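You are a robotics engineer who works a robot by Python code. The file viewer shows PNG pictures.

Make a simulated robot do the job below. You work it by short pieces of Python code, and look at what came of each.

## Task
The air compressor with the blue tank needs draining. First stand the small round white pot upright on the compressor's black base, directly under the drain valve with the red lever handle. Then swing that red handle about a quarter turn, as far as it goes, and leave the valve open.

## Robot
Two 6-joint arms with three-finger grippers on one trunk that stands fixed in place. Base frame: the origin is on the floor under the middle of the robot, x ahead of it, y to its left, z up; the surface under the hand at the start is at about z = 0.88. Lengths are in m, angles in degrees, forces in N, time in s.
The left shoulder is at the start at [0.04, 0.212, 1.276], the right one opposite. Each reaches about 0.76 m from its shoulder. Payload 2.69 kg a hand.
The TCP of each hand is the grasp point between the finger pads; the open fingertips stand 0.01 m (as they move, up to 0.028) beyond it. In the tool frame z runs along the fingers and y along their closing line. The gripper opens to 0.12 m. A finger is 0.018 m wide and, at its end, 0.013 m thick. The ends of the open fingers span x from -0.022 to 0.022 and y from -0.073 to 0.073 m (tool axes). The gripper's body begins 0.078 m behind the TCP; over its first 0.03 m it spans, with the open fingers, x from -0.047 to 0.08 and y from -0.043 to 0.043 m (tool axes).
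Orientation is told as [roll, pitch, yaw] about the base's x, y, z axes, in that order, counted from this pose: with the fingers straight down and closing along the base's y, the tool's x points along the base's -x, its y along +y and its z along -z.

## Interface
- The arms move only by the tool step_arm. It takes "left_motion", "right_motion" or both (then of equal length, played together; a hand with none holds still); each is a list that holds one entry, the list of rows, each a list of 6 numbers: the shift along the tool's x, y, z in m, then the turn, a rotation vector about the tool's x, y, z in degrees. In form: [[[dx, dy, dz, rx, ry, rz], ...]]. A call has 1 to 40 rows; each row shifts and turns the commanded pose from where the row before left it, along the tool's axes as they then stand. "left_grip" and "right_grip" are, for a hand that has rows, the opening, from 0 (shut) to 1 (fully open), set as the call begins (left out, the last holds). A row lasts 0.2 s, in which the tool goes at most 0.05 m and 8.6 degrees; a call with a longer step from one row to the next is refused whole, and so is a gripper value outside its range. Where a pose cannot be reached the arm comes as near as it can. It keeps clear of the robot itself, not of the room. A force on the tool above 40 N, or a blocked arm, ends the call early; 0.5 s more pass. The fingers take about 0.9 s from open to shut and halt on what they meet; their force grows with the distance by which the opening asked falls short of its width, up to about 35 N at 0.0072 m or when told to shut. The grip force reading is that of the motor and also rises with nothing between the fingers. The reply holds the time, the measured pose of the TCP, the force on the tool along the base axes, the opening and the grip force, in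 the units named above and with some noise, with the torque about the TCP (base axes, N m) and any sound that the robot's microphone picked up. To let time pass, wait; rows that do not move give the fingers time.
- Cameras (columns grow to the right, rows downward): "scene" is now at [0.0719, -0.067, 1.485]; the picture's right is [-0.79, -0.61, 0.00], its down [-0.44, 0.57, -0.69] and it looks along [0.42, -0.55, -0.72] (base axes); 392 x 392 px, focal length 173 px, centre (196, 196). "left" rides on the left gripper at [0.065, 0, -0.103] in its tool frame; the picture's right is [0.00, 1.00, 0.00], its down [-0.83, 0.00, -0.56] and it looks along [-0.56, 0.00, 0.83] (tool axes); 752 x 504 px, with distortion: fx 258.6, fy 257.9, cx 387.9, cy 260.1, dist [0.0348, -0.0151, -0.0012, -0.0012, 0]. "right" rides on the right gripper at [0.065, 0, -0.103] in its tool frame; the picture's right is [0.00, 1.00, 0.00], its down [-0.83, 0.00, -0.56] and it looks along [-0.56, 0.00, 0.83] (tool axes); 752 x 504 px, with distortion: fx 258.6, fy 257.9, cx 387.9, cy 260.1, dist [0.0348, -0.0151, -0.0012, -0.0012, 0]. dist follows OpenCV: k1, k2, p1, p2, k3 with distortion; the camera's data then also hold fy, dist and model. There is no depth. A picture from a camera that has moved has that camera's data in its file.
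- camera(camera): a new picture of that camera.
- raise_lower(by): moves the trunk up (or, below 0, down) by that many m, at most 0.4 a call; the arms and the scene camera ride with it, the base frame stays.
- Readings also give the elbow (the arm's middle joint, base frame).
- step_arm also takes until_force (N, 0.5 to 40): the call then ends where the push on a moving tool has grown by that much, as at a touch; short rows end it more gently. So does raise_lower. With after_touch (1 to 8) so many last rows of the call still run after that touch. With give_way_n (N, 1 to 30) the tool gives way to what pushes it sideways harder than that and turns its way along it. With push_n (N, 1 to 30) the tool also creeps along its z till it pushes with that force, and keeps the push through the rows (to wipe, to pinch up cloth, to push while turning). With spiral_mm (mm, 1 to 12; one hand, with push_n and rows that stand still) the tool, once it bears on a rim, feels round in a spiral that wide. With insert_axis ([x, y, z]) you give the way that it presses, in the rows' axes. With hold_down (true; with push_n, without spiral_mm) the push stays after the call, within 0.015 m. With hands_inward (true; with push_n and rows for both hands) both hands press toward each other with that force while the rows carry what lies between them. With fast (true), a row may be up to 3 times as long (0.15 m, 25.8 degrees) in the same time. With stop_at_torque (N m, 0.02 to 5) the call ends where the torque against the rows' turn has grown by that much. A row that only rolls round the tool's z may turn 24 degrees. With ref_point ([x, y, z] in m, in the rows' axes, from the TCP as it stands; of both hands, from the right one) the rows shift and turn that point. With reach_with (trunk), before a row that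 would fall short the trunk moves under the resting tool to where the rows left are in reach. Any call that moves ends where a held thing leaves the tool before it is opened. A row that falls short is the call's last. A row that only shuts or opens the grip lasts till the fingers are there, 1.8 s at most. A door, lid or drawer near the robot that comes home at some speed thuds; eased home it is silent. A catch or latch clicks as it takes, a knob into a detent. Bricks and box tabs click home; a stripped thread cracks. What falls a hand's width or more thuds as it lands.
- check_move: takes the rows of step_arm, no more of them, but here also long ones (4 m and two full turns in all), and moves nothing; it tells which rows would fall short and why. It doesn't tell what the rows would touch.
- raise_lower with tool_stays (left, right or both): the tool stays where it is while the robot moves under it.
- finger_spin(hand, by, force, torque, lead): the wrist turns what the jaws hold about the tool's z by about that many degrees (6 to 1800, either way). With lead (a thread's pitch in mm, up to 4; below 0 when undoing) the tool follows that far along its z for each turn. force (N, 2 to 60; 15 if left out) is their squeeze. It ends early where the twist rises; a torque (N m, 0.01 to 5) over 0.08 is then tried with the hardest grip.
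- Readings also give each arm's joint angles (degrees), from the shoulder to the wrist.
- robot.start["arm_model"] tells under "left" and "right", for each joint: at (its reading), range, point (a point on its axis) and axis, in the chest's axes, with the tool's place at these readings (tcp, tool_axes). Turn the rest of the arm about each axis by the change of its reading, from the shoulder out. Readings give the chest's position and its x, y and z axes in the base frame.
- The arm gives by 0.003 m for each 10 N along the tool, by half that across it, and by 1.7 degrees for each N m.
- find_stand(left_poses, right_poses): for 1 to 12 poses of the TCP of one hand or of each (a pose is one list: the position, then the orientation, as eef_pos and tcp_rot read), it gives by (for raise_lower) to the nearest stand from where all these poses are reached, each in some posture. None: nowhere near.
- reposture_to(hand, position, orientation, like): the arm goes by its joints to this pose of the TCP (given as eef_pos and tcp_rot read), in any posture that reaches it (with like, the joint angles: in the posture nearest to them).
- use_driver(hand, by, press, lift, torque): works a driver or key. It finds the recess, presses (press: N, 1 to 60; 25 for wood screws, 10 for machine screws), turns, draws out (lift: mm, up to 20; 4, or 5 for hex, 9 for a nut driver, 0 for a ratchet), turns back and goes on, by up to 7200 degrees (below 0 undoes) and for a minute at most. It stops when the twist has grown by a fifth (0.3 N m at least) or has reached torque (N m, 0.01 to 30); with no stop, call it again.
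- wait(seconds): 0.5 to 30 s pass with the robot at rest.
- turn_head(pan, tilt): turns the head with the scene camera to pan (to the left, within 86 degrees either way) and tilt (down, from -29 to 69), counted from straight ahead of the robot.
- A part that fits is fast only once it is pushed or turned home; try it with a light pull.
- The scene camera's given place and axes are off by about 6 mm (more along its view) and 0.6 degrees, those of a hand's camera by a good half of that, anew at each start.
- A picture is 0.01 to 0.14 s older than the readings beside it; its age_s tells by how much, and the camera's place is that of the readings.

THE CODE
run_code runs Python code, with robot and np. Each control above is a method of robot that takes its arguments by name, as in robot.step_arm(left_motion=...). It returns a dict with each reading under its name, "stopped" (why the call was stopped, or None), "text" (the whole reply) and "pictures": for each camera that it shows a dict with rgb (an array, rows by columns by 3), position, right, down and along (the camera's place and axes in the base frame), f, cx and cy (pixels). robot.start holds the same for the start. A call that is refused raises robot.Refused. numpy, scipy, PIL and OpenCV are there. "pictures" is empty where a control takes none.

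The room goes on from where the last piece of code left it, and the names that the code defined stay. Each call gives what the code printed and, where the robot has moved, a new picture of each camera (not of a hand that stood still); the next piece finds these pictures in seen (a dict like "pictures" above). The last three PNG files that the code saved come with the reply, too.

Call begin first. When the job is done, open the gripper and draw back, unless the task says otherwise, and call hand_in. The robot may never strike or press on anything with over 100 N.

Request:
begin()

```text
The code runs in /workdir/runs/start0.
time_s: 0.0
left_eef_pos: [0.5512, 0.2124, 1.0484]
left_tcp_rot: [0.0, 0.0, 0.0]
left_force: [0.3, 0.5, 0.0]
left_ft_torque: [0.02, -0.03, 0.01]
left_grip_width: 0.1201
left_grasp_force: 0.1
left_joint angles: [68.6, 0.0, 0.0, 46.1, 0.0, -114.8, 0.0]
left_elbow: [0.324, 0.2127, 1.1975]
right_eef_pos: [0.2821, -0.336, 1.2346]
right_tcp_rot: [0.1, 0.0, 0.1]
right_force: [0.7, 0.5, 0.1]
right_ft_torque: [0.02, 0.01, -0.04]
right_grip_width: 0.12
right_grasp_force: 0.1
right_joint angles: [3.3, 143.1, 0.0, 117.8, 140.7, -71.3, 17.2]
right_elbow: [0.052, -0.3857, 1.5119]
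trunk travel left (down, up): [-0.403, 0.095]
chest position: [-0.0002, 0.0007, 1.2756]
chest axes: [[1.0, 0.0, -0.0002], [0.0, 1.0, 0.0001], [0.0002, -0.0001, 1.0]]
head pan, tilt: [-52.4, 46.1]
at 0 s; pictures: scene, right, left
```

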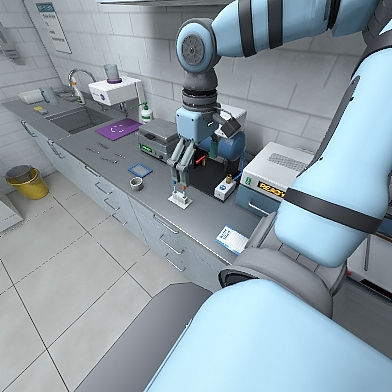

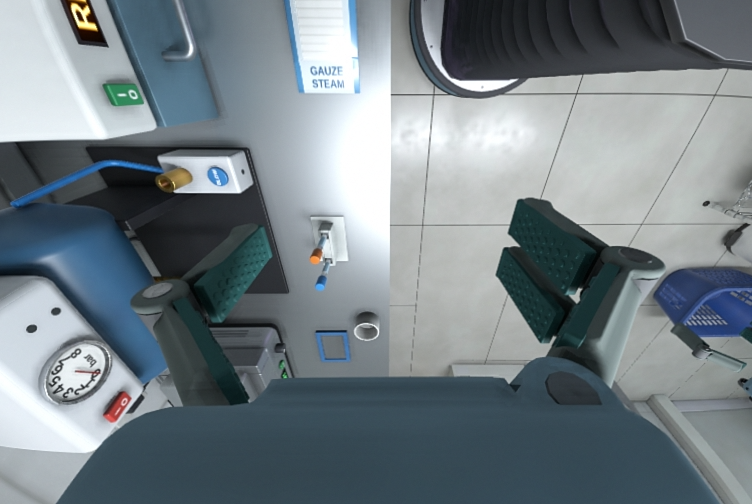

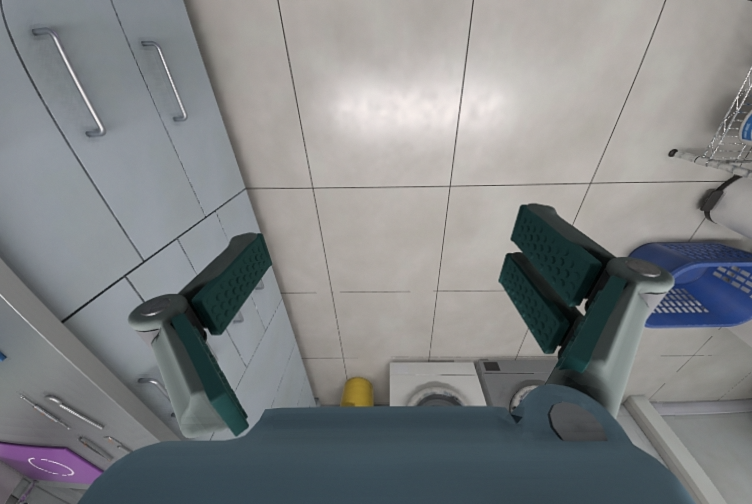

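```python
import json, cv2
from PIL import Image
S=robot.start
for k,v in S.items():
    if k=='pictures':
        for c,p in v.items():
            print(c,{kk:(vv if kk!='rgb' else vv.shape) for kk,vv in p.items()})
    else: print(k,v)
def save(img,name,scale=1,crop=None):
    im=Image.fromarray(np.asarray(img).astype(np.uint8))
    if crop: im=im.crop(crop)
    if scale!=1: im=im.resize((int(im.width*scale),int(im.height*scale)),Image.LANCZOS)
    im.save(name)
save(S['pictures']['scene']['rgb'],'a.png',5,(100,80,300,260))
save(S['pictures']['right']['rgb'],'b.png',2.5,(0,80,420,480))
```

```text
stopped None
text time_s: 0.0
left_eef_pos: [0.5512, 0.2124, 1.0484]
left_tcp_rot: [0.0, 0.0, 0.0]
left_force: [0.3, 0.5, 0.0]
left_ft_torque: [0.02, -0.03, 0.01]
left_grip_width: 0.1201
left_grasp_force: 0.1
left_joint angles: [68.6, 0.0, 0.0, 46.1, 0.0, -114.8, 0.0]
left_elbow: [0.324, 0.2127, 1.1975]
right_eef_pos: [0.2821, -0.336, 1.2346]
right_tcp_rot: [0.1, 0.0, 0.1]
right_force: [0.7, 0.5, 0.1]
right_ft_torque: [0.02, 0.01, -0.04]
right_grip_width: 0.12
right_grasp_force: 0.1
right_joint angles: [3.3, 143.1, 0.0, 117.8, 140.7, -71.3, 17.2]
right_elbow: [0.052, -0.3857, 1.5119]
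trunk travel left (down, up): [-0.403, 0.095]
chest position: [-0.0002, 0.0007, 1.2756]
chest axes: [[1.0, 0.0, -0.0002], [0.0, 1.0, 0.0001], [0.0002, -0.0001, 1.0]]
head pan, tilt: [-52.4, 46.1]
time_s 0.0
left_eef_pos [0.5512, 0.2124, 1.0484]
left_tcp_rot [0.0, 0.0, 0.0]
left_force [0.3, 0.5, 0.0]
left_ft_torque [0.02, -0.03, 0.01]
left_grip_width 0.1201
left_grasp_force 0.1
left_joint angles [68.6, 0.0, 0.0, 46.1, 0.0, -114.8, 0.0]
left_elbow [0.324, 0.2127, 1.1975]
right_eef_pos [0.2821, -0.336, 1.2346]
right_tcp_rot [0.1, 0.0, 0.1]
right_force [0.7, 0.5, 0.1]
right_ft_torque [0.02, 0.01, -0.04]
right_grip_width 0.12
right_grasp_force 0.1
right_joint angles [3.3, 143.1, 0.0, 117.8, 140.7, -71.3, 17.2]
right_elbow [0.052, -0.3857, 1.5119]
trunk travel left (down, up) [-0.403, 0.095]
chest position [-0.0002, 0.0007, 1.2756]
chest axes [[1.0, 0.0, -0.0002], [0.0, 1.0, 0.0001], [0.0002, -0.0001, 1.0]]
head pan, tilt [-52.4, 46.1]
scene {'position': array([ 0.0719, -0.067 ,  1.485 ]), 'right': array([-7.923e-01, -6.101e-01,  1.000e-04]), 'down': array([-0.4399,  0.5711, -0.693 ]), 'along': array([ 0.4228, -0.5491, -0.7209]), 'f': 172.6, 'cx': 196.0, 'cy': 196.0, 'age_s': 0.021, 'rgb': (392, 392, 3)}
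right {'position': array([ 0.2186, -0.3371,  1.338 ]), 'right': array([-5.8e-03,  1.0e+00, -2.0e-04]), 'down': array([0.8305, 0.0049, 0.557 ]), 'along': array([ 0.557 ,  0.003 , -0.8305]), 'f': 258.6, 'cx': 387.9, 'cy': 260.1, 'fy': 257.9, 'dist': array([ 0.0348, -0.0151, -0.0012, -0.0012,  0.    ]), 'model': 'radial', 'age_s': 0.031, 'rgb': (504, 752, 3)}
left {'position': array([0.4869, 0.2116, 1.1516]), 'right': array([ 6.2e-03,  1.0e+00, -3.0e-04]), 'down': array([ 0.8318, -0.005 ,  0.555 ]), 'along': array([ 0.555 , -0.0037, -0.8318]), 'f': 258.6, 'cx': 387.9, 'cy': 260.1, 'fy': 257.9, 'dist': array([ 0.0348, -0.0151, -0.0012, -0.0012,  0.    ]), 'model': 'radial', 'age_s': 0.026, 'rgb': (504, 752, 3)}
arm_model {'left': {'at': [68.63, 0.0, 0.0, 46.13, 0.0, -114.75, 0.01], 'range': [[-66.0, 170.0], [-23.0, 147.0], [0.0, 0.0], [2.0, 144.0], [-164.0, 164.0], [-115.0, 115.0], [-172.0, 172.0]], 'point': [[0.0398, 0.1475, 0.0001], [0.0398, 0.2122, 0.0001], [0.1217, 0.2122, -0.0319], [0.3229, 0.2122, -0.0809], [0.4039, 0.2122, -0.074], [0.5514, 0.2122, -0.0059], [0.5514, 0.2122, -0.0609]], 'axis': [[0.0, -1.0, 0.0001], [0.3642, 0.0001, 0.9313], [0.0, 0.0, 0.0], [0.0, -1.0, 0.0001], [-0.908, -0.0001, -0.419], [0.0, -1.0, 0.0001], [-0.0003, 0.0001, 1.0]], 'slides': [False, False, False, False, False, False, False], 'tcp': [0.5514, 0.2122, -0.2263], 'tool_axes': [[-1.0, -0.0003, -0.0003], [-0.0003, 1.0, -0.0001], [0.0003, -0.0001, -1.0]]}, 'right': {'at': [3.31, 143.06, 0.0, 117.75, 140.69, -71.31, 17.18], 'range': [[-66.0, 170.0], [-23.0, 147.0], [0.0, 0.0], [2.0, 144.0], [-164.0, 164.0], [-115.0, 115.0], [-172.0, 172.0]], 'point': [[0.0398, -0.1473, 0.0001], [0.0398, -0.2119, 0.0001], [0.0357, -0.2648, 0.0703], [0.0539, -0.3881, 0.2356], [0.1348, -0.3815, 0.2315], [0.2818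, -0.336, 0.1794], [0.2818, -0.336, 0.1244]], 'axis': [[0.0, -1.0, 0.0001], [-0.9983, 0.0, -0.0579], [0.0, 0.0, 0.0], [-0.0348, 0.7993, 0.6], [0.905, 0.2798, -0.3203], [0.2954, -0.9554, 0.0001], [0.0002, -0.0001, -1.0]], 'slides': [False, False, False, False, False, False, False], 'tcp': [0.2819, -0.336, -0.041], 'tool_axes': [[-1.0, 0.0, -0.0002], [0.0, 1.0, -0.0001], [0.0002, -0.0001, -1.0]]}}
at 0 s; pictures: a.png, b.png
```

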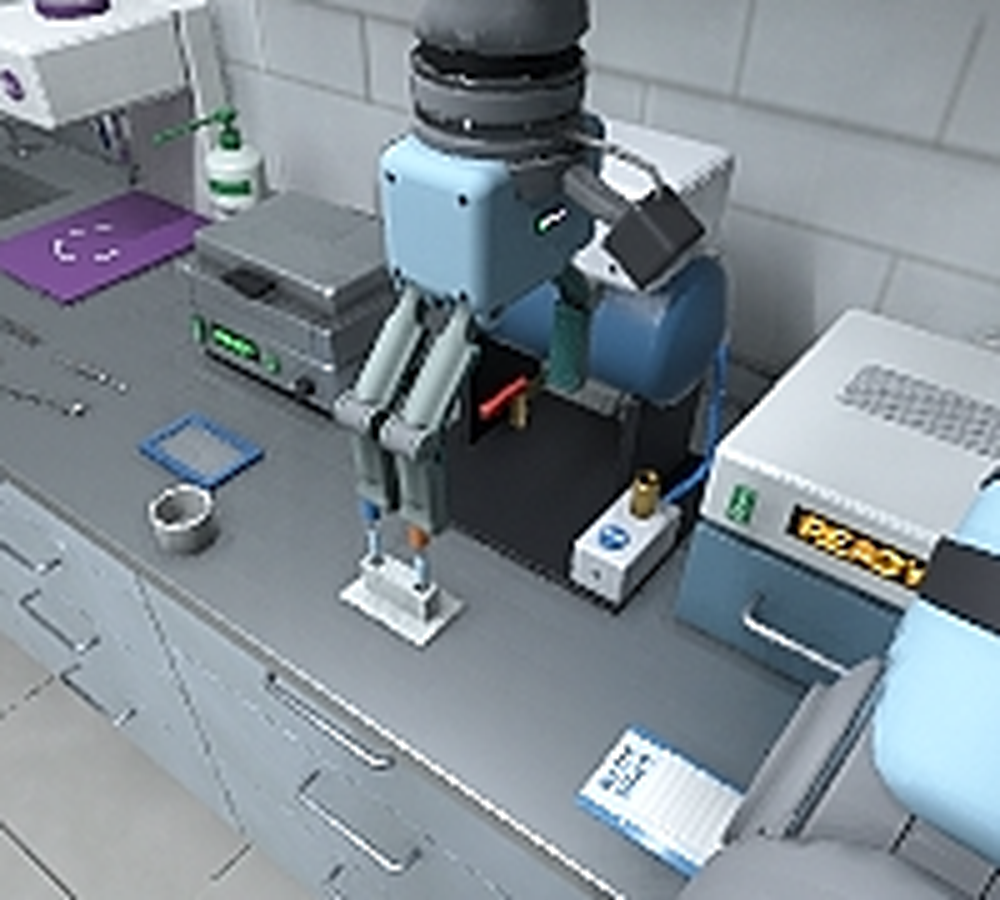

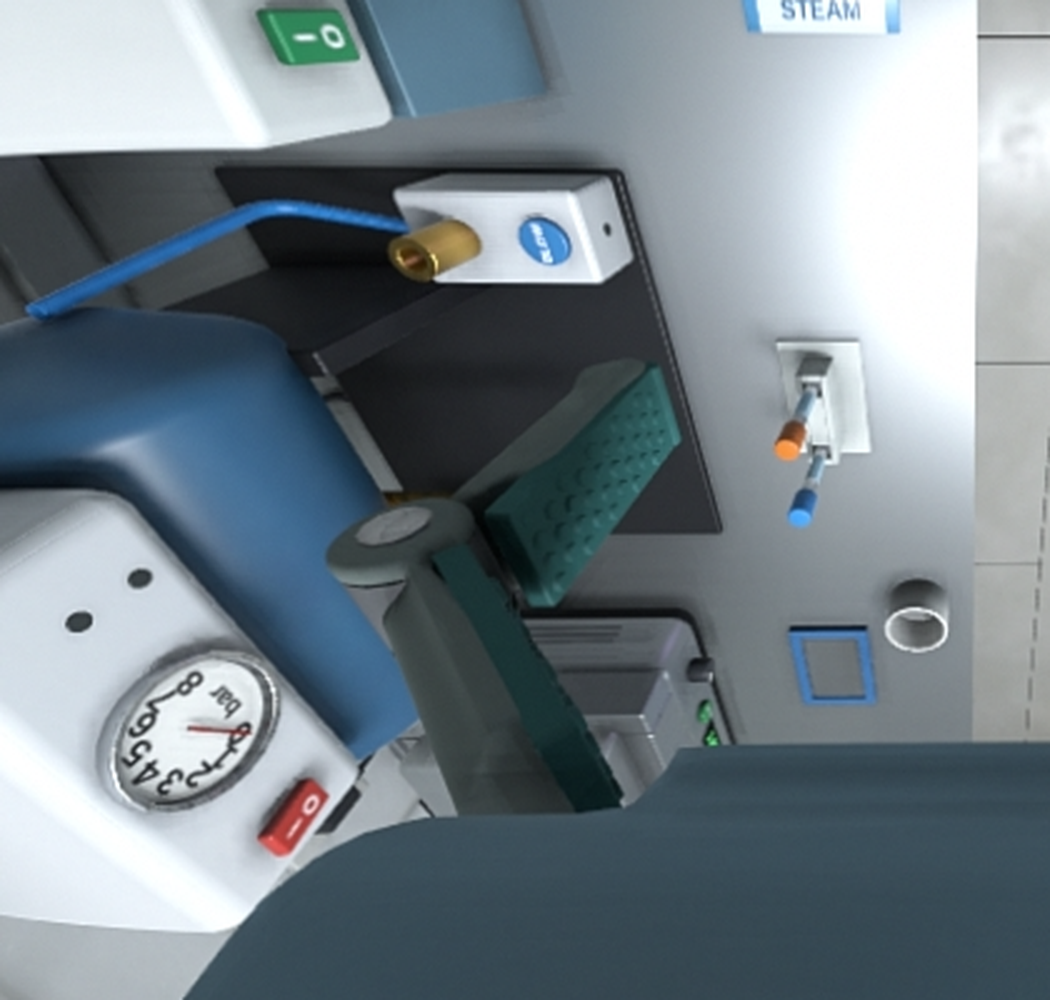

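```python
from scipy.spatial.transform import Rotation as Rot
np.set_printoptions(precision=4,suppress=True,linewidth=160)
R0=np.diag([-1.,1,-1])
def rpy2R(r): return Rot.from_euler('xyz',r,degrees=True).as_matrix()@R0
def R2rpy(R): return Rot.from_matrix(R@R0.T).as_euler('xyz',degrees=True)
def Kd(p):
    K=np.array([[p['f'],0,p['cx']],[0,p.get('fy',p['f']),p['cy']],[0,0,1.]])
    return K,np.array(p.get('dist',np.zeros(5)),float)
def Rc(p): return np.array([p['right'],p['down'],p['along']],float).T
def ray(p,uv):
    K,d=Kd(p)
    n=cv2.undistortPointsIter(np.array([[uv]],float),K,d,None,None,(cv2.TERM_CRITERIA_COUNT|cv2.TERM_CRITERIA_EPS,50,1e-9))[0,0]
    v=Rc(p)@np.array([n[0],n[1],1]); return np.array(p['position'],float),v/np.linalg.norm(v)
def onz(p,uv,z):
    o,v=ray(p,uv); return o+v*(z-o[2])/v[2]
def onplane(p,uv,ax,val):
    o,v=ray(p,uv); return o+v*(val-o[ax])/v[ax]
def proj(p,X):
    K,d=Kd(p); X=np.atleast_2d(np.array(X,float))
    Xc=(X-np.array(p['position']))@Rc(p)
    return cv2.projectPoints(Xc,np.zeros(3),np.zeros(3),K,d)[0][:,0]
def tri(*obs):
    A=np.zeros((3,3));b=np.zeros(3);rs=[]
    for p,uv in obs:
        o,v=ray(p,uv);M=np.eye(3)-np.outer(v,v);A+=M;b+=M@o;rs.append((o,M))
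    X=np.linalg.solve(A,b)
    return X,[round(float(np.linalg.norm(M@(X-o))),4) for o,M in rs]
P0=S['pictures']
sc,rt=P0['scene'],P0['right']
def s_(u,v): return (100+u/5-0.5,80+v/5-0.5)
def r_(u,v): return (u/2.5-0.5,80+v/2.5-0.5)
print('pot top',tri((sc,s_(182,507)),(rt,r_(916,625))))
print('orange',tri((sc,s_(418,533)),(rt,r_(787,447))))
print('blue',tri((sc,s_(370,505)),(rt,r_(800,515))))
print('brass top',tri((sc,s_(647,478)),(rt,r_(412,258))))
print('base corner',tri((sc,s_(612,612)),(rt,r_(624,171))))
print('frame corner',tri((sc,s_(262,453)),(rt,r_(790,628))))
for n,uv in dict(basec1=(624,171),basec2=(722,532),basec3=(217,168),edge=(976,400),edge2=(974,700),potbase=(918,600)).items():
    print(n,onz(rt,r_(*uv),0.88))
```

```text
pot top (array([ 0.6756, -0.3842,  0.9418]), [0.0018, 0.0018])
orange (array([ 0.4394, -0.4514,  0.998 ]), [0.0039, 0.0039])
blue (array([ 0.489 , -0.4483,  1.0048]), [0.0036, 0.0036])
brass top (array([ 0.3275, -0.6358,  0.9895]), [0.0037, 0.0037])
base corner (array([ 0.301 , -0.5548,  0.8989]), [0.002, 0.002])
frame corner (array([ 0.7073, -0.5076,  0.9167]), [0.0009, 0.0009])
basec1 [ 0.3063 -0.563   0.88  ]
basec2 [ 0.6172 -0.5652  0.88  ]
basec3 [ 0.3076 -0.8248  0.88  ]
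edge [ 0.4754 -0.3317  0.88  ]
edge2 [ 0.8693 -0.3299  0.88  ]
potbase [ 0.7067 -0.3877  0.88  ]
at 0 s; pictures: none, as the robot has not moved
```

```python
ims=[]
heads=[]
for pan,tilt in [(-52,5),(-86,20),(-35,40)]:
    r=robot.turn_head(pan=pan,tilt=tilt)
    p=r['pictures'].get('scene') or robot.camera(camera='scene')['pictures']['scene']
    heads.append(p); ims.append(p['rgb'])
save(np.hstack(ims),'a.png',1.6)
print(r['text'])
```

```text
time_s: 4.5
left_eef_pos: [0.5512, 0.2123, 1.0484]
left_tcp_rot: [0.0, 0.0, 0.0]
left_force: [-0.2, -0.5, 0.0]
left_ft_torque: [0.03, -0.02, -0.02]
left_grip_width: 0.1201
left_grasp_force: 0.2
left_joint angles: [68.6, 0.0, 0.0, 46.1, 0.0, -114.8, 0.0]
left_elbow: [0.324, 0.2127, 1.1975]
right_eef_pos: [0.2821, -0.3361, 1.2345]
right_tcp_rot: [0.1, 0.0, 0.1]
right_force: [0.3, 0.3, 0.2]
right_ft_torque: [-0.01, 0.03, 0.01]
right_grip_width: 0.12
right_grasp_force: 0.1
right_joint angles: [3.3, 143.1, 0.0, 117.8, 140.7, -71.3, 17.2]
right_elbow: [0.052, -0.3857, 1.5119]
trunk travel left (down, up): [-0.403, 0.095]
chest position: [-0.0002, 0.0006, 1.2756]
chest axes: [[1.0, 0.0, -0.0002], [0.0, 1.0, 0.0002], [0.0002, -0.0002, 1.0]]
head pan, tilt: [-35.1, 40.1]
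at 4 s; pictures: scene, a.png
```

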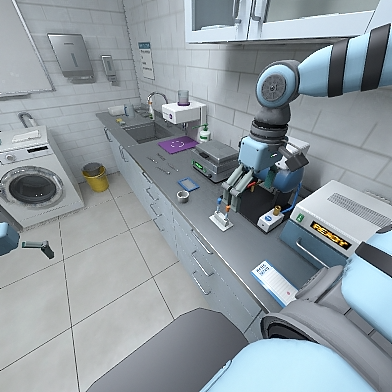

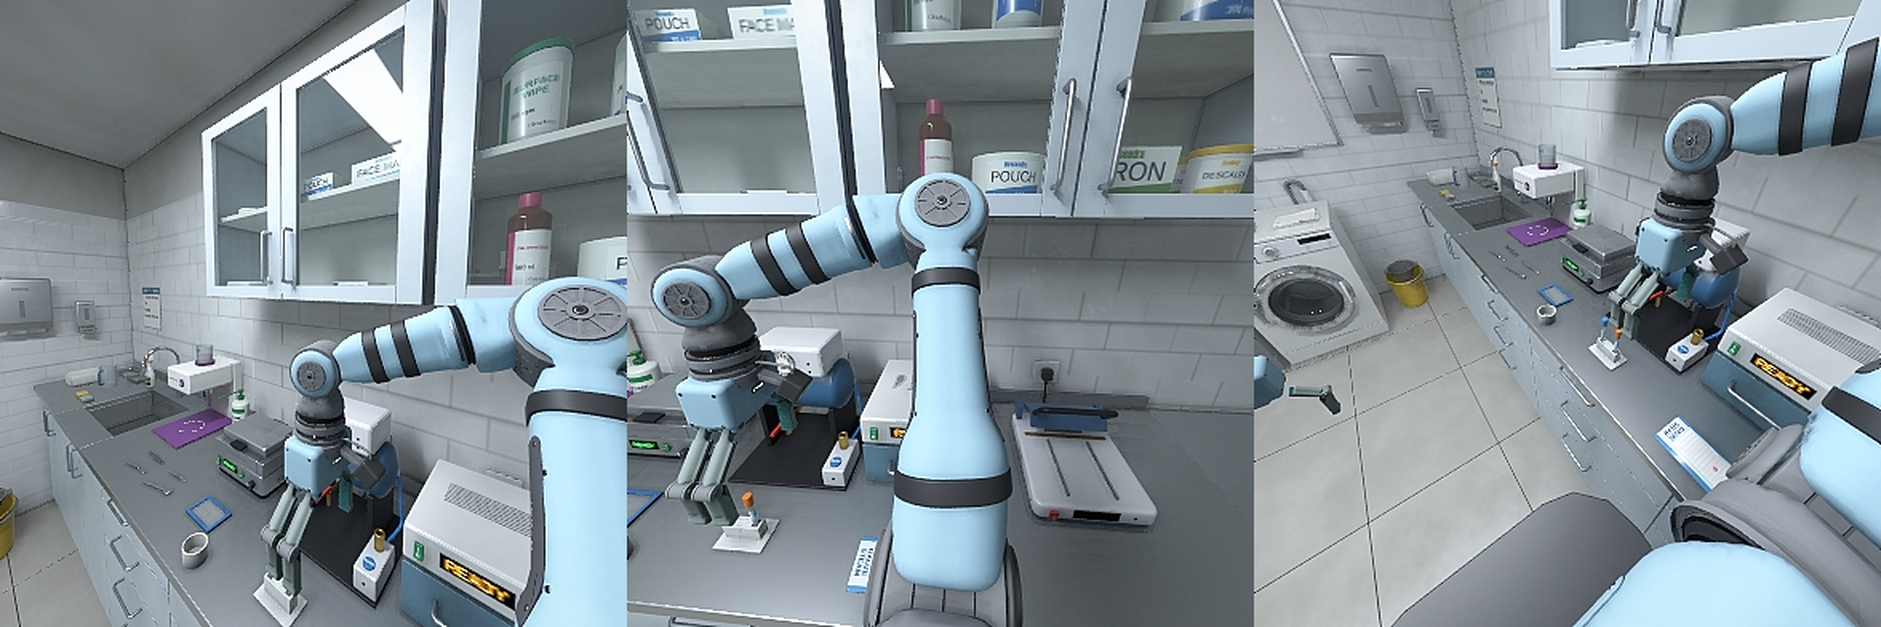

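```python
last=r
AM=S['arm_model']
def fk(hand,q,chest=None):
    m=AM[hand]; T=np.eye(4); pts=[]
    for i in range(7):
        a=np.array(m['axis'][i],float); p=np.array(m['point'][i],float)
        pts.append((T@np.r_[p,1])[:3])
        if np.linalg.norm(a)<0.5: continue
        a/=np.linalg.norm(a)
        R=Rot.from_rotvec(a*np.radians(q[i]-m['at'][i])).as_matrix()
        Ti=np.eye(4);Ti[:3,:3]=R;Ti[:3,3]=p-R@p
        T=T@Ti
    c=np.array(chest if chest is not None else last['chest position'])
    return (T@np.r_[m['tcp'],1])[:3]+c, T[:3,:3]@np.array(m['tool_axes']).T, np.array(pts)+c
from scipy.optimize import least_squares
def ik(hand,p,R,q0,chest=None):
    m=AM[hand]; idx=[0,1,3,4,5,6]
    lo=np.array([m['range'][i][0] for i in idx]);hi=np.array([m['range'][i][1] for i in idx])
    def f(x):
        q=np.zeros(7);q[idx]=x
        pp,RR,_=fk(hand,q,chest)
        return np.r_[pp-p,0.2*Rot.from_matrix(RR@R.T).as_rotvec()]
    s=least_squares(f,np.clip(np.array(q0,float)[idx],lo+1e-3,hi-1e-3),bounds=(lo,hi))
    q=np.zeros(7);q[idx]=s.x
    return q,np.linalg.norm(s.fun)
def pose(hand='right'):
    return np.array(last[hand+'_eef_pos'],float),rpy2R(last[hand+'_tcp_rot'])
def rows_between(p0,Ra,p1,Rb,step=0.03,astep=6,n=None):
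    rv=Rot.from_matrix(Ra.T@Rb).as_rotvec()
    if n is None: n=int(max(1,np.ceil(np.linalg.norm(p1-p0)/step),np.ceil(np.degrees(np.linalg.norm(rv))/astep)))
    rows=[];R=Ra.copy()
    for i in range(n):
        d=R.T@((p1-p0)/n)
        rows.append([float(x) for x in np.r_[d,np.degrees(rv/n)]])
        R=R@Rot.from_rotvec(rv/n).as_matrix()
    return rows
def plan(wps,hand='right',step=0.03,astep=6):
    p,R=pose(hand);rows=[]
    for p1,R1 in wps:
        p1=p if p1 is None else np.array(p1,float)
        R1=R if R1 is None else (np.array(R1,float) if np.ndim(R1)==2 else rpy2R(R1))
        rows+=rows_between(p,R,p1,R1,step,astep);p,R=p1,R1
    return rows
def brief(r,hand='right'):
    print('t',r['time_s'],'stop',r['stopped'],'pos',r[hand+'_eef_pos'],'rot',r[hand+'_tcp_rot'],'F',r[hand+'_force'],'T',r[hand+'_ft_torque'],'w',r[hand+'_grip_width'],'gf',r[hand+'_grasp_force'],'q',r[hand+'_joint angles'],'elbow',r[hand+'_elbow'],'chest',r['chest position'])
    for l in r['text'].split('\n'):
        if not any(l.startswith(k) for k in ('time_s','left_','right_','trunk travel','chest ','head pan')): print('   >',l)
def go(wps,hand='right',step=0.03,astep=6,grip=None,settle=1,**kw):
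    global last
    rows=plan(wps,hand,step,astep)+[[0]*6]*settle
    a={hand+'_motion':[rows]}
    if grip is not None: a[hand+'_grip']=grip
    last=robot.step_arm(**a,**kw); brief(last,hand); return last
def chk(wps,hand='right',step=0.05,astep=8):
    r=robot.check_move(**{hand+'_motion':[plan(wps,hand,step,astep)]}); print(r['text']); return r
def simpath(wps,hand='right',q=None,chest=None,start=None,n=4):
    p,R=pose(hand) if start is None else start
    q=last[hand+'_joint angles'] if q is None else q
    for p1,R1 in wps:
        p1=np.array(p1,float);R1=np.array(R1,float) if np.ndim(R1)==2 else rpy2R(R1)
        rv=Rot.from_matrix(R.T@R1).as_rotvec()
        for t in np.linspace(0,1,n+1)[1:]:
            q,e=ik(hand,p+(p1-p)*t,R@Rot.from_rotvec(rv*t).as_matrix(),q,chest)
            pts=fk(hand,q,chest)[2]
            print(np.round(p+(p1-p)*t,3),np.round(q,0),'e %.4f'%e,'elb',np.round(pts[3],3),'wr',np.round(pts[5],3))
        p,R=p1,R1
    return q
def toolR(az,down,roll=0):
    # fingers point to azimuth az (deg, base), tilted 'down' below horizontal, camera on top; roll about tool z
    return Rot.from_euler('z',az,degrees=True).as_matrix()@Rot.from_euler('y',-(90-down),degrees=True).as_matrix()@R0@Rot.from_euler('z',roll,degrees=True).as_matrix()
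print(toolR(0,0),toolR(-90,30))
print(fk('right',last['right_joint angles']))
```

```text
[[-0.  0.  1.]
 [ 0.  1.  0.]
 [-1.  0. -0.]] [[-0.     1.     0.   ]
 [ 0.5    0.    -0.866]
 [-0.866  0.    -0.5  ]]
(array([ 0.2815, -0.3353,  1.2345]), array([[-1.    , -0.0001, -0.0006],
       [-0.0001,  1.    , -0.0006],
       [ 0.0006, -0.0006, -1.    ]]), array([[ 0.0396, -0.1467,  1.2757],
       [ 0.0396, -0.2113,  1.2757],
       [ 0.0355, -0.2642,  1.3459],
       [ 0.0537, -0.3873,  1.5113],
       [ 0.1346, -0.3807,  1.5071],
       [ 0.2816, -0.3352,  1.4549],
       [ 0.2815, -0.3352,  1.3999]]))
at 4 s; pictures: none, as the robot has not moved
```

```python
def allik(hand,p,R,chest=None,N=30):
    rng=np.random.default_rng(0);m=AM[hand];sol=[]
    for k in range(N):
        q0=[rng.uniform(*m['range'][i]) for i in range(7)]
        q,e=ik(hand,np.array(p,float),R,q0,chest)
        if e<1e-3 and not any(np.abs(q-s).max()<3 for s in sol): sol.append(q)
    for q in sol:
        pts=fk(hand,q,chest)[2];print('  ',np.round(q),'elb',np.round(pts[3],3),'wr',np.round(pts[5],3))
    return sol
W=[([0.42,-0.34,1.20],toolR(-90,90)),([0.47,-0.36,1.12],toolR(-90,60))]
simpath(W); chk(W)
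for name,p,R in [('view',[0.47,-0.36,1.12],toolR(-90,60)),('place camtop',[0.47,-0.66,0.93],toolR(-90,30,180)),('place cambelow',[0.47,-0.66,0.93],toolR(-90,45,0)),('place diag',[0.47,-0.66,0.93],toolR(-60,30,180)),('pick',[0.68,-0.385,0.92],toolR(-30,30,180))]:
    print(name);allik('right',p,R)
```

```text
[ 0.317 -0.337  1.226] [ -5. 147.   0. 111. 144. -67.  35.] e 0.0003 elb [ 0.089 -0.371  1.518] wr [ 0.316 -0.338  1.446]
[ 0.351 -0.338  1.217] [-11. 147.   0. 105. 146. -64.  53.] e 0.0109 elb [ 0.114 -0.371  1.512] wr [ 0.341 -0.351  1.435]
[ 0.386 -0.339  1.209] [-17. 147.   0.  99. 149. -62.  71.] e 0.0227 elb [ 0.137 -0.371  1.503] wr [ 0.364 -0.364  1.424]
[ 0.42 -0.34  1.2 ] [-22. 147.   0.  94. 152. -60.  89.] e 0.0356 elb [ 0.158 -0.371  1.493] wr [ 0.384 -0.378  1.412]
[ 0.432 -0.345  1.18 ] [-24. 147.   0.  97. 144. -53.  94.] e 0.0495 elb [ 0.164 -0.371  1.49 ] wr [ 0.383 -0.37   1.391]
[ 0.445 -0.35   1.16 ] [-26. 147.   0. 101. 135. -47. 101.] e 0.0638 elb [ 0.171 -0.371  1.485] wr [ 0.381 -0.362  1.369]
[ 0.457 -0.355  1.14 ] [-28. 147.   0. 103. 124. -42. 110.] e 0.0785 elb [ 0.18  -0.371  1.479] wr [ 0.379 -0.355  1.345]
[ 0.47 -0.36  1.12] [-31. 147.   0. 106. 110. -39. 120.] e 0.0935 elb [ 0.191 -0.371  1.471] wr [ 0.377 -0.35   1.32 ]
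right hand would fall short: row 4, 5, 6, 7, 8, 9, 10, 11, 12, 13, 14, 15, 16 (row 4: joint 2 at its end (1 is at the shoulder); short by 0.012 m and 8.0 degrees; no clear posture reaches the last pose from here; it does with the tool turned by [-21.0, -18.0, 11.0] degrees about the base axes; with reach_with the robot looks for a place from which the rows are in reach)
view
place camtop
place cambelow
place diag
   [  24.   39.    0.   55.  -15.  -45. -118.] elb [ 0.159 -0.395  1.079] wr [ 0.375 -0.495  1.04 ]
   [ 25.  39.   0.  55. 164.  45.  63.] elb [ 0.16  -0.394  1.079] wr [ 0.375 -0.494  1.039]
pick
at 4 s; pictures: scene
```

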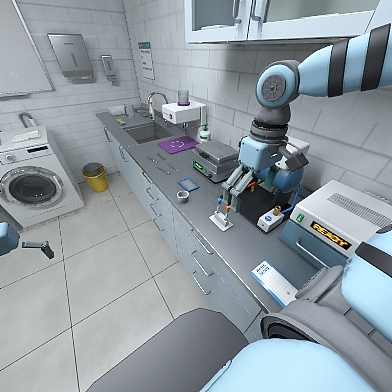

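```python
for W in ([([0.30,-0.42,1.18],toolR(-55,70))],[([0.33,-0.46,1.15],toolR(-60,60))],[([0.40,-0.48,1.13],toolR(-70,60))]):
    simpath(W,n=3); chk(W)
for dz in (0,-0.1,-0.2):
    ch=[0,0,1.2756+dz]
    print('dz',dz)
    for name,p,R in [('view',[0.47,-0.45,1.05],toolR(-90,20,180)),('place camtop',[0.47,-0.66,0.93],toolR(-90,30,180)),('place diag',[0.47,-0.66,0.93],toolR(-60,30,180)),('pick',[0.68,-0.385,0.92],toolR(-30,30,180))]:
        print(name);allik('right',p,R,ch,N=12)
```

```text
[ 0.288 -0.364  1.216] [  7. 134.   0. 122. 126. -71.  43.] e 0.0000 elb [ 0.043 -0.423  1.48 ] wr [ 0.267 -0.349  1.435]
[ 0.294 -0.392  1.198] [  9. 125.   0. 126. 111. -75.  69.] e 0.0000 elb [ 0.04  -0.452  1.446] wr [ 0.258 -0.355  1.412]
[ 0.3  -0.42  1.18] [  9. 118.   0. 129.  97. -81.  92.] e 0.0000 elb [ 0.046 -0.471  1.414] wr [ 0.257 -0.358  1.387]
every row is in reach
[ 0.298 -0.377  1.206] [  6. 131.   0. 123. 119. -71.  48.] e 0.0000 elb [ 0.046 -0.434  1.469] wr [ 0.267 -0.352  1.423]
[ 0.314 -0.419  1.178] [  6. 120.   0. 127.  97. -76.  77.] e 0.0000 elb [ 0.052 -0.466  1.423] wr [ 0.264 -0.36   1.385]
[ 0.33 -0.46  1.15] [ -1. 115.   0. 128.  79. -79. 103.] e 0.0000 elb [ 0.07  -0.477  1.398] wr [ 0.275 -0.365  1.341]
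every row is in reach
[ 0.321 -0.384  1.2  ] [ -1. 135.   0. 118. 121. -66.  48.] e 0.0000 elb [ 0.071 -0.417  1.484] wr [ 0.293 -0.355  1.416]
[ 0.361 -0.432  1.165] [-12. 134.   0. 116. 103. -60.  78.] e 0.0000 elb [ 0.107 -0.422  1.47 ] wr [ 0.319 -0.366  1.371]
[ 0.4  -0.48  1.13] [-28. 139.   0. 107.  93. -54. 108.] e 0.0000 elb [ 0.167 -0.403  1.459] wr [ 0.362 -0.376  1.321]
every row is in reach
dz 0
view
   [ 37.   5.   0.  75. 113.  96.  68.] elb [ 0.239 -0.236  1.06 ] wr [ 0.47  -0.243  1.125]
   [  37.    5.    0.   75.  -67.  -96. -112.] elb [ 0.239 -0.236  1.06 ] wr [ 0.47  -0.243  1.125]
place camtop
place diag
   [  24.   39.    0.   55.  -15.  -45. -118.] elb [ 0.159 -0.395  1.079] wr [ 0.375 -0.495  1.04 ]
pick
dz -0.1
view
   [ 46.   5.   0.  84. 111. 102.  52.] elb [ 0.269 -0.238  0.993] wr [ 0.47  -0.243  1.125]
   [  46.    5.    0.   84.  -69. -102. -128.] elb [ 0.269 -0.238  0.993] wr [ 0.47  -0.243  1.125]
place camtop
   [ 52.  31.   0.  40. 143.  73.  73.] elb [ 0.254 -0.365  1.043] wr [ 0.47  -0.469  1.04 ]
   [  52.   31.    0.   40.  -37.  -73. -107.] elb [ 0.254 -0.365  1.043] wr [ 0.47  -0.469  1.04 ]
place diag
   [  24.   47.    0.   74.   -3.  -63. -126.] elb [ 0.146 -0.428  1.006] wr [ 0.375 -0.495  1.04 ]
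pick
   [  49.   10.    0.   52.  -22.  -48. -148.] elb [ 0.277 -0.261  1.008] wr [ 0.515 -0.29   1.03 ]
dz -0.2
view
   [ 59.   5.   0.  84. 107. 105.  38.] elb [ 0.305 -0.238  0.951] wr [ 0.47  -0.243  1.125]
   [  59.    5.    0.   84.  -73. -105. -142.] elb [ 0.305 -0.238  0.951] wr [ 0.47  -0.243  1.125]
place camtop
   [ 58.  34.   0.  52. 145.  84.  59.] elb [ 0.26  -0.375  0.969] wr [ 0.47  -0.469  1.04 ]
   [  58.   34.    0.   52.  -35.  -85. -121.] elb [ 0.26  -0.375  0.969] wr [ 0.47  -0.469  1.04 ]
place diag
   [  33.   53.    0.   82.    4.  -77. -134.] elb [ 0.16  -0.446  0.943] wr [ 0.375 -0.495  1.04 ]
   [ -45.  127.    0.   82. -134.   43.  118.] elb [ 0.185 -0.446  1.18 ] wr [ 0.375 -0.495  1.04 ]
   [-45. 127.   0.  82.  46. -43. -62.] elb [ 0.185 -0.446  1.18 ] wr [ 0.375 -0.495  1.04 ]
pick
   [  56.   11.    0.   63.  -17.  -64. -156.] elb [ 0.294 -0.265  0.937] wr [ 0.515 -0.29   1.03 ]
at 4 s; pictures: scene
```

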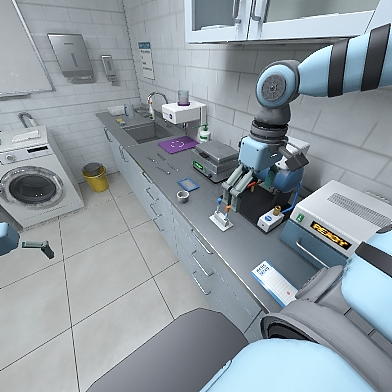

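```python
go([([0.33,-0.46,1.15],toolR(-60,60))],until_force=None) if False else go([([0.33,-0.46,1.15],toolR(-60,60))],settle=3)
V1=robot.camera(camera='right')['pictures']['right']
save(V1['rgb'],'a.png',3,(200,80,560,380))
```

```text
t 7.5 stop None pos [0.3315, -0.4618, 1.151] rot [0.0, -30.1, -60.0] F [0.7, -0.4, -0.2] T [-0.03, 0.02, 0.0] w 0.12 gf 0.1 q [-1.3, 114.9, 0.0, 127.5, 78.8, -78.7, 102.4] elbow [0.0721, -0.4774, 1.4011] chest [-0.0002, 0.0008, 1.2756]
   > right joints allow a turn about the tool's z of: [70.0, -270.0]
at 8 s; pictures: scene, right, a.png
```

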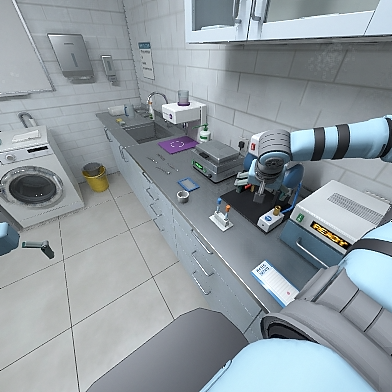

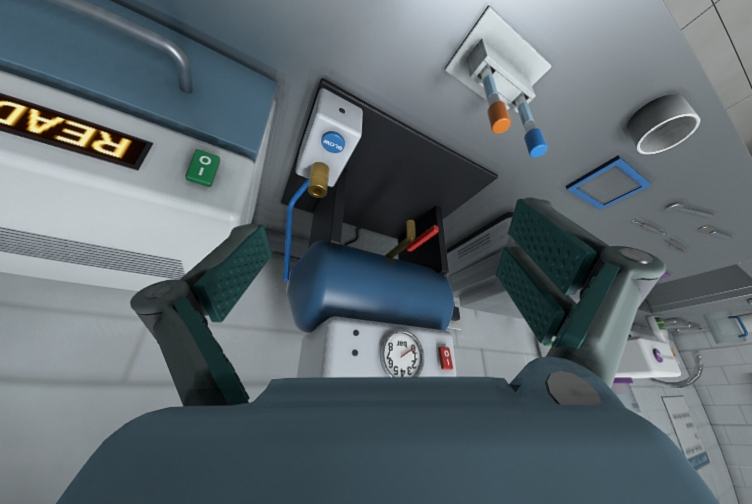

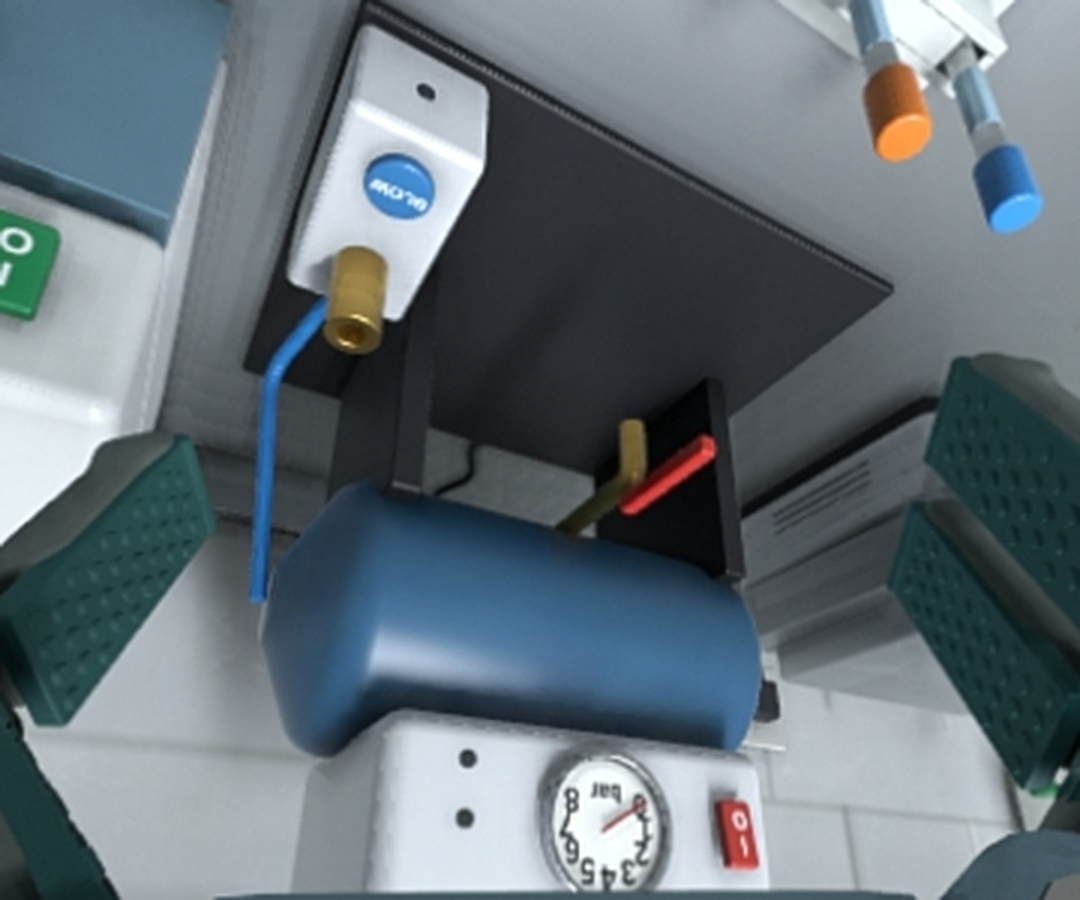

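```python
W=[([0.42,-0.53,1.10],toolR(-75,50))]
simpath(W,n=3); c=chk(W)
```

```text
[ 0.361 -0.485  1.134] [-16. 125.   0. 120.  77. -67. 110.] e 0.0000 elb [ 0.112 -0.451  1.43 ] wr [ 0.311 -0.374  1.318]
[ 0.39  -0.507  1.117] [-28. 133.   0. 110.  77. -58. 117.] e 0.0000 elb [ 0.159 -0.425  1.439] wr [ 0.346 -0.383  1.294]
[ 0.42 -0.53  1.1 ] [-40. 140.   0.  99.  80. -53. 121.] e 0.0000 elb [ 0.205 -0.4    1.43 ] wr [ 0.383 -0.393  1.269]
every row is in reach
at 8 s; pictures: scene
```

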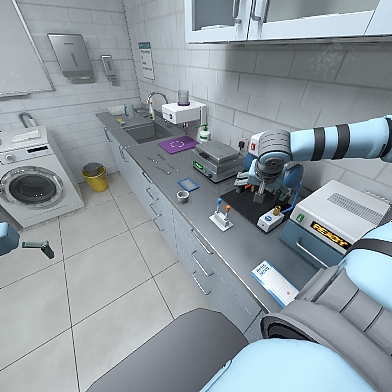

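```python
go(W,settle=3)
V2=robot.camera(camera='right')['pictures']['right']
save(V2['rgb'],'a.png',3,(200,80,560,380))
```

```text
t 9.2 stop None pos [0.4199, -0.5267, 1.0997] rot [0.0, -40.0, -75.0] F [-1.3, -0.9, -0.5] T [0.01, -0.01, 0.05] w 0.12 gf 0.0 q [-40.0, 140.4, 0.0, 100.2, 80.2, -52.8, 122.2] elbow [0.2036, -0.3993, 1.4311] chest [-0.0009, -0.0004, 1.2756]
   > right joints allow a turn about the tool's z of: [50.0, -290.0]
at 9 s; pictures: scene, right, a.png
```

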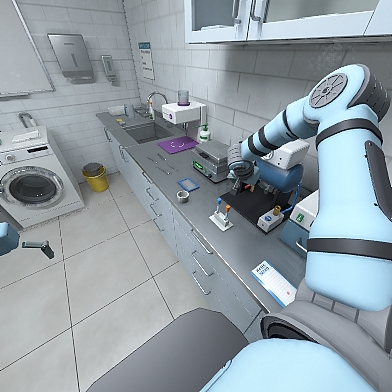

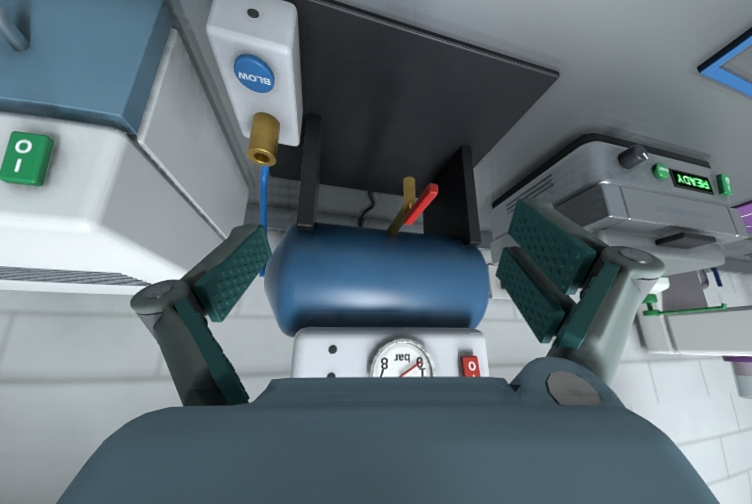

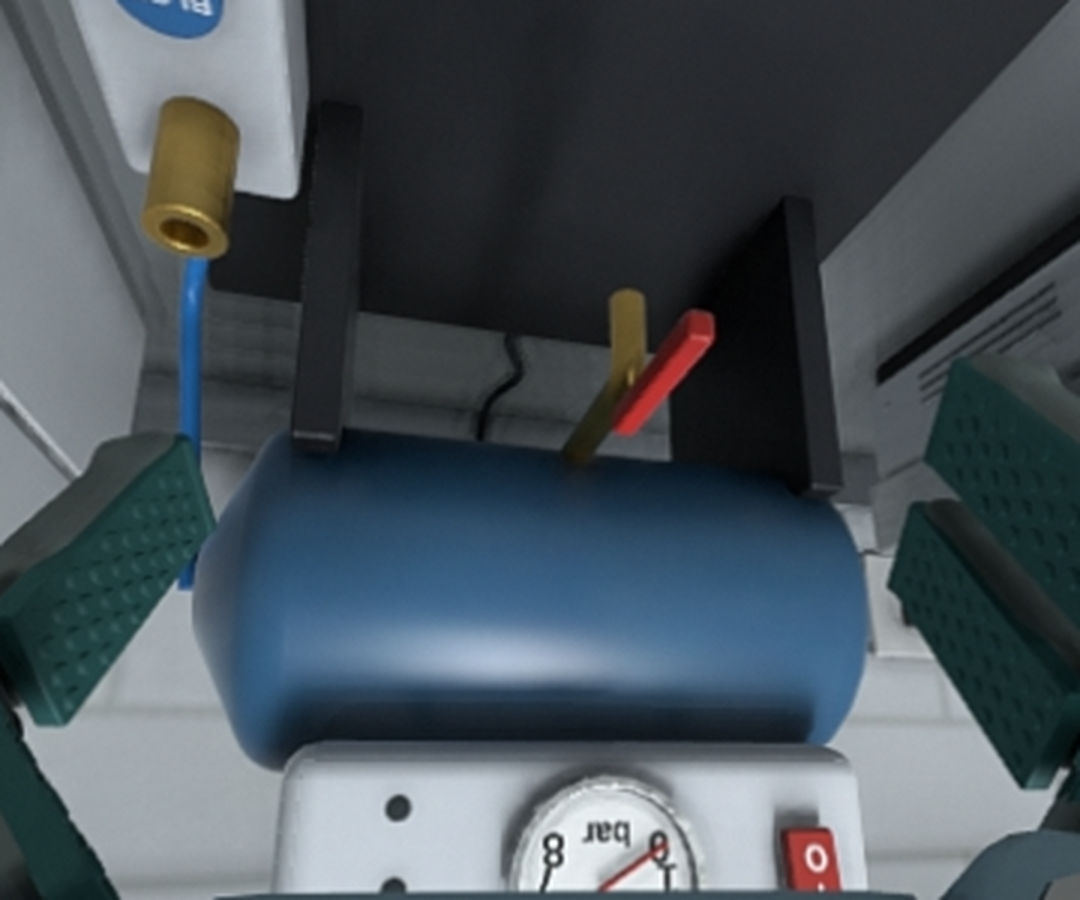

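```python
def c_(u,v,x0=200,y0=80,s=3): return (x0+(u+0.5)/s-0.5,y0+(v+0.5)/s-0.5)
F={'spout tip':((632,425),(627,296)),'lever tip':((705,447),(700,325)),'lever root':((628,508),(624,428)),
'pipe at tank':((566,530),(575,460)),'leg2 foot':((713,380),(798,200)),'leg2 top':((734,575),(823,488)),'leg1 top':((407,485),(317,436)),
'brass':((352,333),(184,232)),'dot':((467,759),(398,807)),'base corner':((893,289),None)}
for k,(a,b) in F.items():
    if b: print(k,tri((V1,c_(*a)),(V2,c_(*b))))
print('base corner',tri((V1,c_(893,289)),(V2,(559,73)),(rt,r_(722,532))))
print('base corner2',tri((V1,c_(366,3)),(rt,r_(624,171))))
print('orange',tri((V1,c_(903,138)),(rt,r_(787,447))))
print('blue',tri((V1,c_(1015,212)),(rt,r_(800,515))))
print('pot top',tri((V1,(668,135)),(rt,r_(916,625))))
print('brass',tri((V1,c_(352,333)),(V2,c_(184,232)),(rt,r_(412,258))))
save(V1['rgb'],'a.png',6,(600,70,740,220))
save(V2['rgb'],'b.png',10,(370,160,460,250))
```

```text
spout tip (array([ 0.469 , -0.632 ,  0.9842]), [0.0003, 0.0003])
lever tip (array([ 0.4713, -0.583 ,  1.0242]), [0.0003, 0.0003])
lever root (array([ 0.4691, -0.6383,  1.0293]), [0.0003, 0.0003])
pipe at tank (array([ 0.4681, -0.6952,  1.0175]), [0.0011, 0.0011])
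leg2 foot (array([ 0.5699, -0.6775,  0.8864]), [0.0001, 0.0001])
leg2 top (array([ 0.5664, -0.6731,  1.0292]), [0.0004, 0.0004])
leg1 top (array([ 0.3708, -0.6749,  1.0279]), [0.0008, 0.0008])
brass (array([ 0.3297, -0.6423,  0.9801]), [0.0002, 0.0002])
dot (array([ 0.4054, -0.6682,  1.1491]), [0.0, 0.0])
base corner (array([ 0.6075, -0.5634,  0.8852]), [0.002, 0.0024, 0.0044])
base corner2 (array([ 0.2982, -0.5413,  0.9255]), [0.0008, 0.0008])
orange (array([ 0.4449, -0.4536,  0.9956]), [0.0015, 0.0015])
blue (array([ 0.5068, -0.4558,  0.9884]), [0.0015, 0.0015])
pot top (array([ 0.7021, -0.3876,  0.9166]), [0.0007, 0.0007])
brass (array([ 0.3306, -0.6382,  0.9835]), [0.0018, 0.0003, 0.0016])
at 9 s; pictures: a.png, b.png
```

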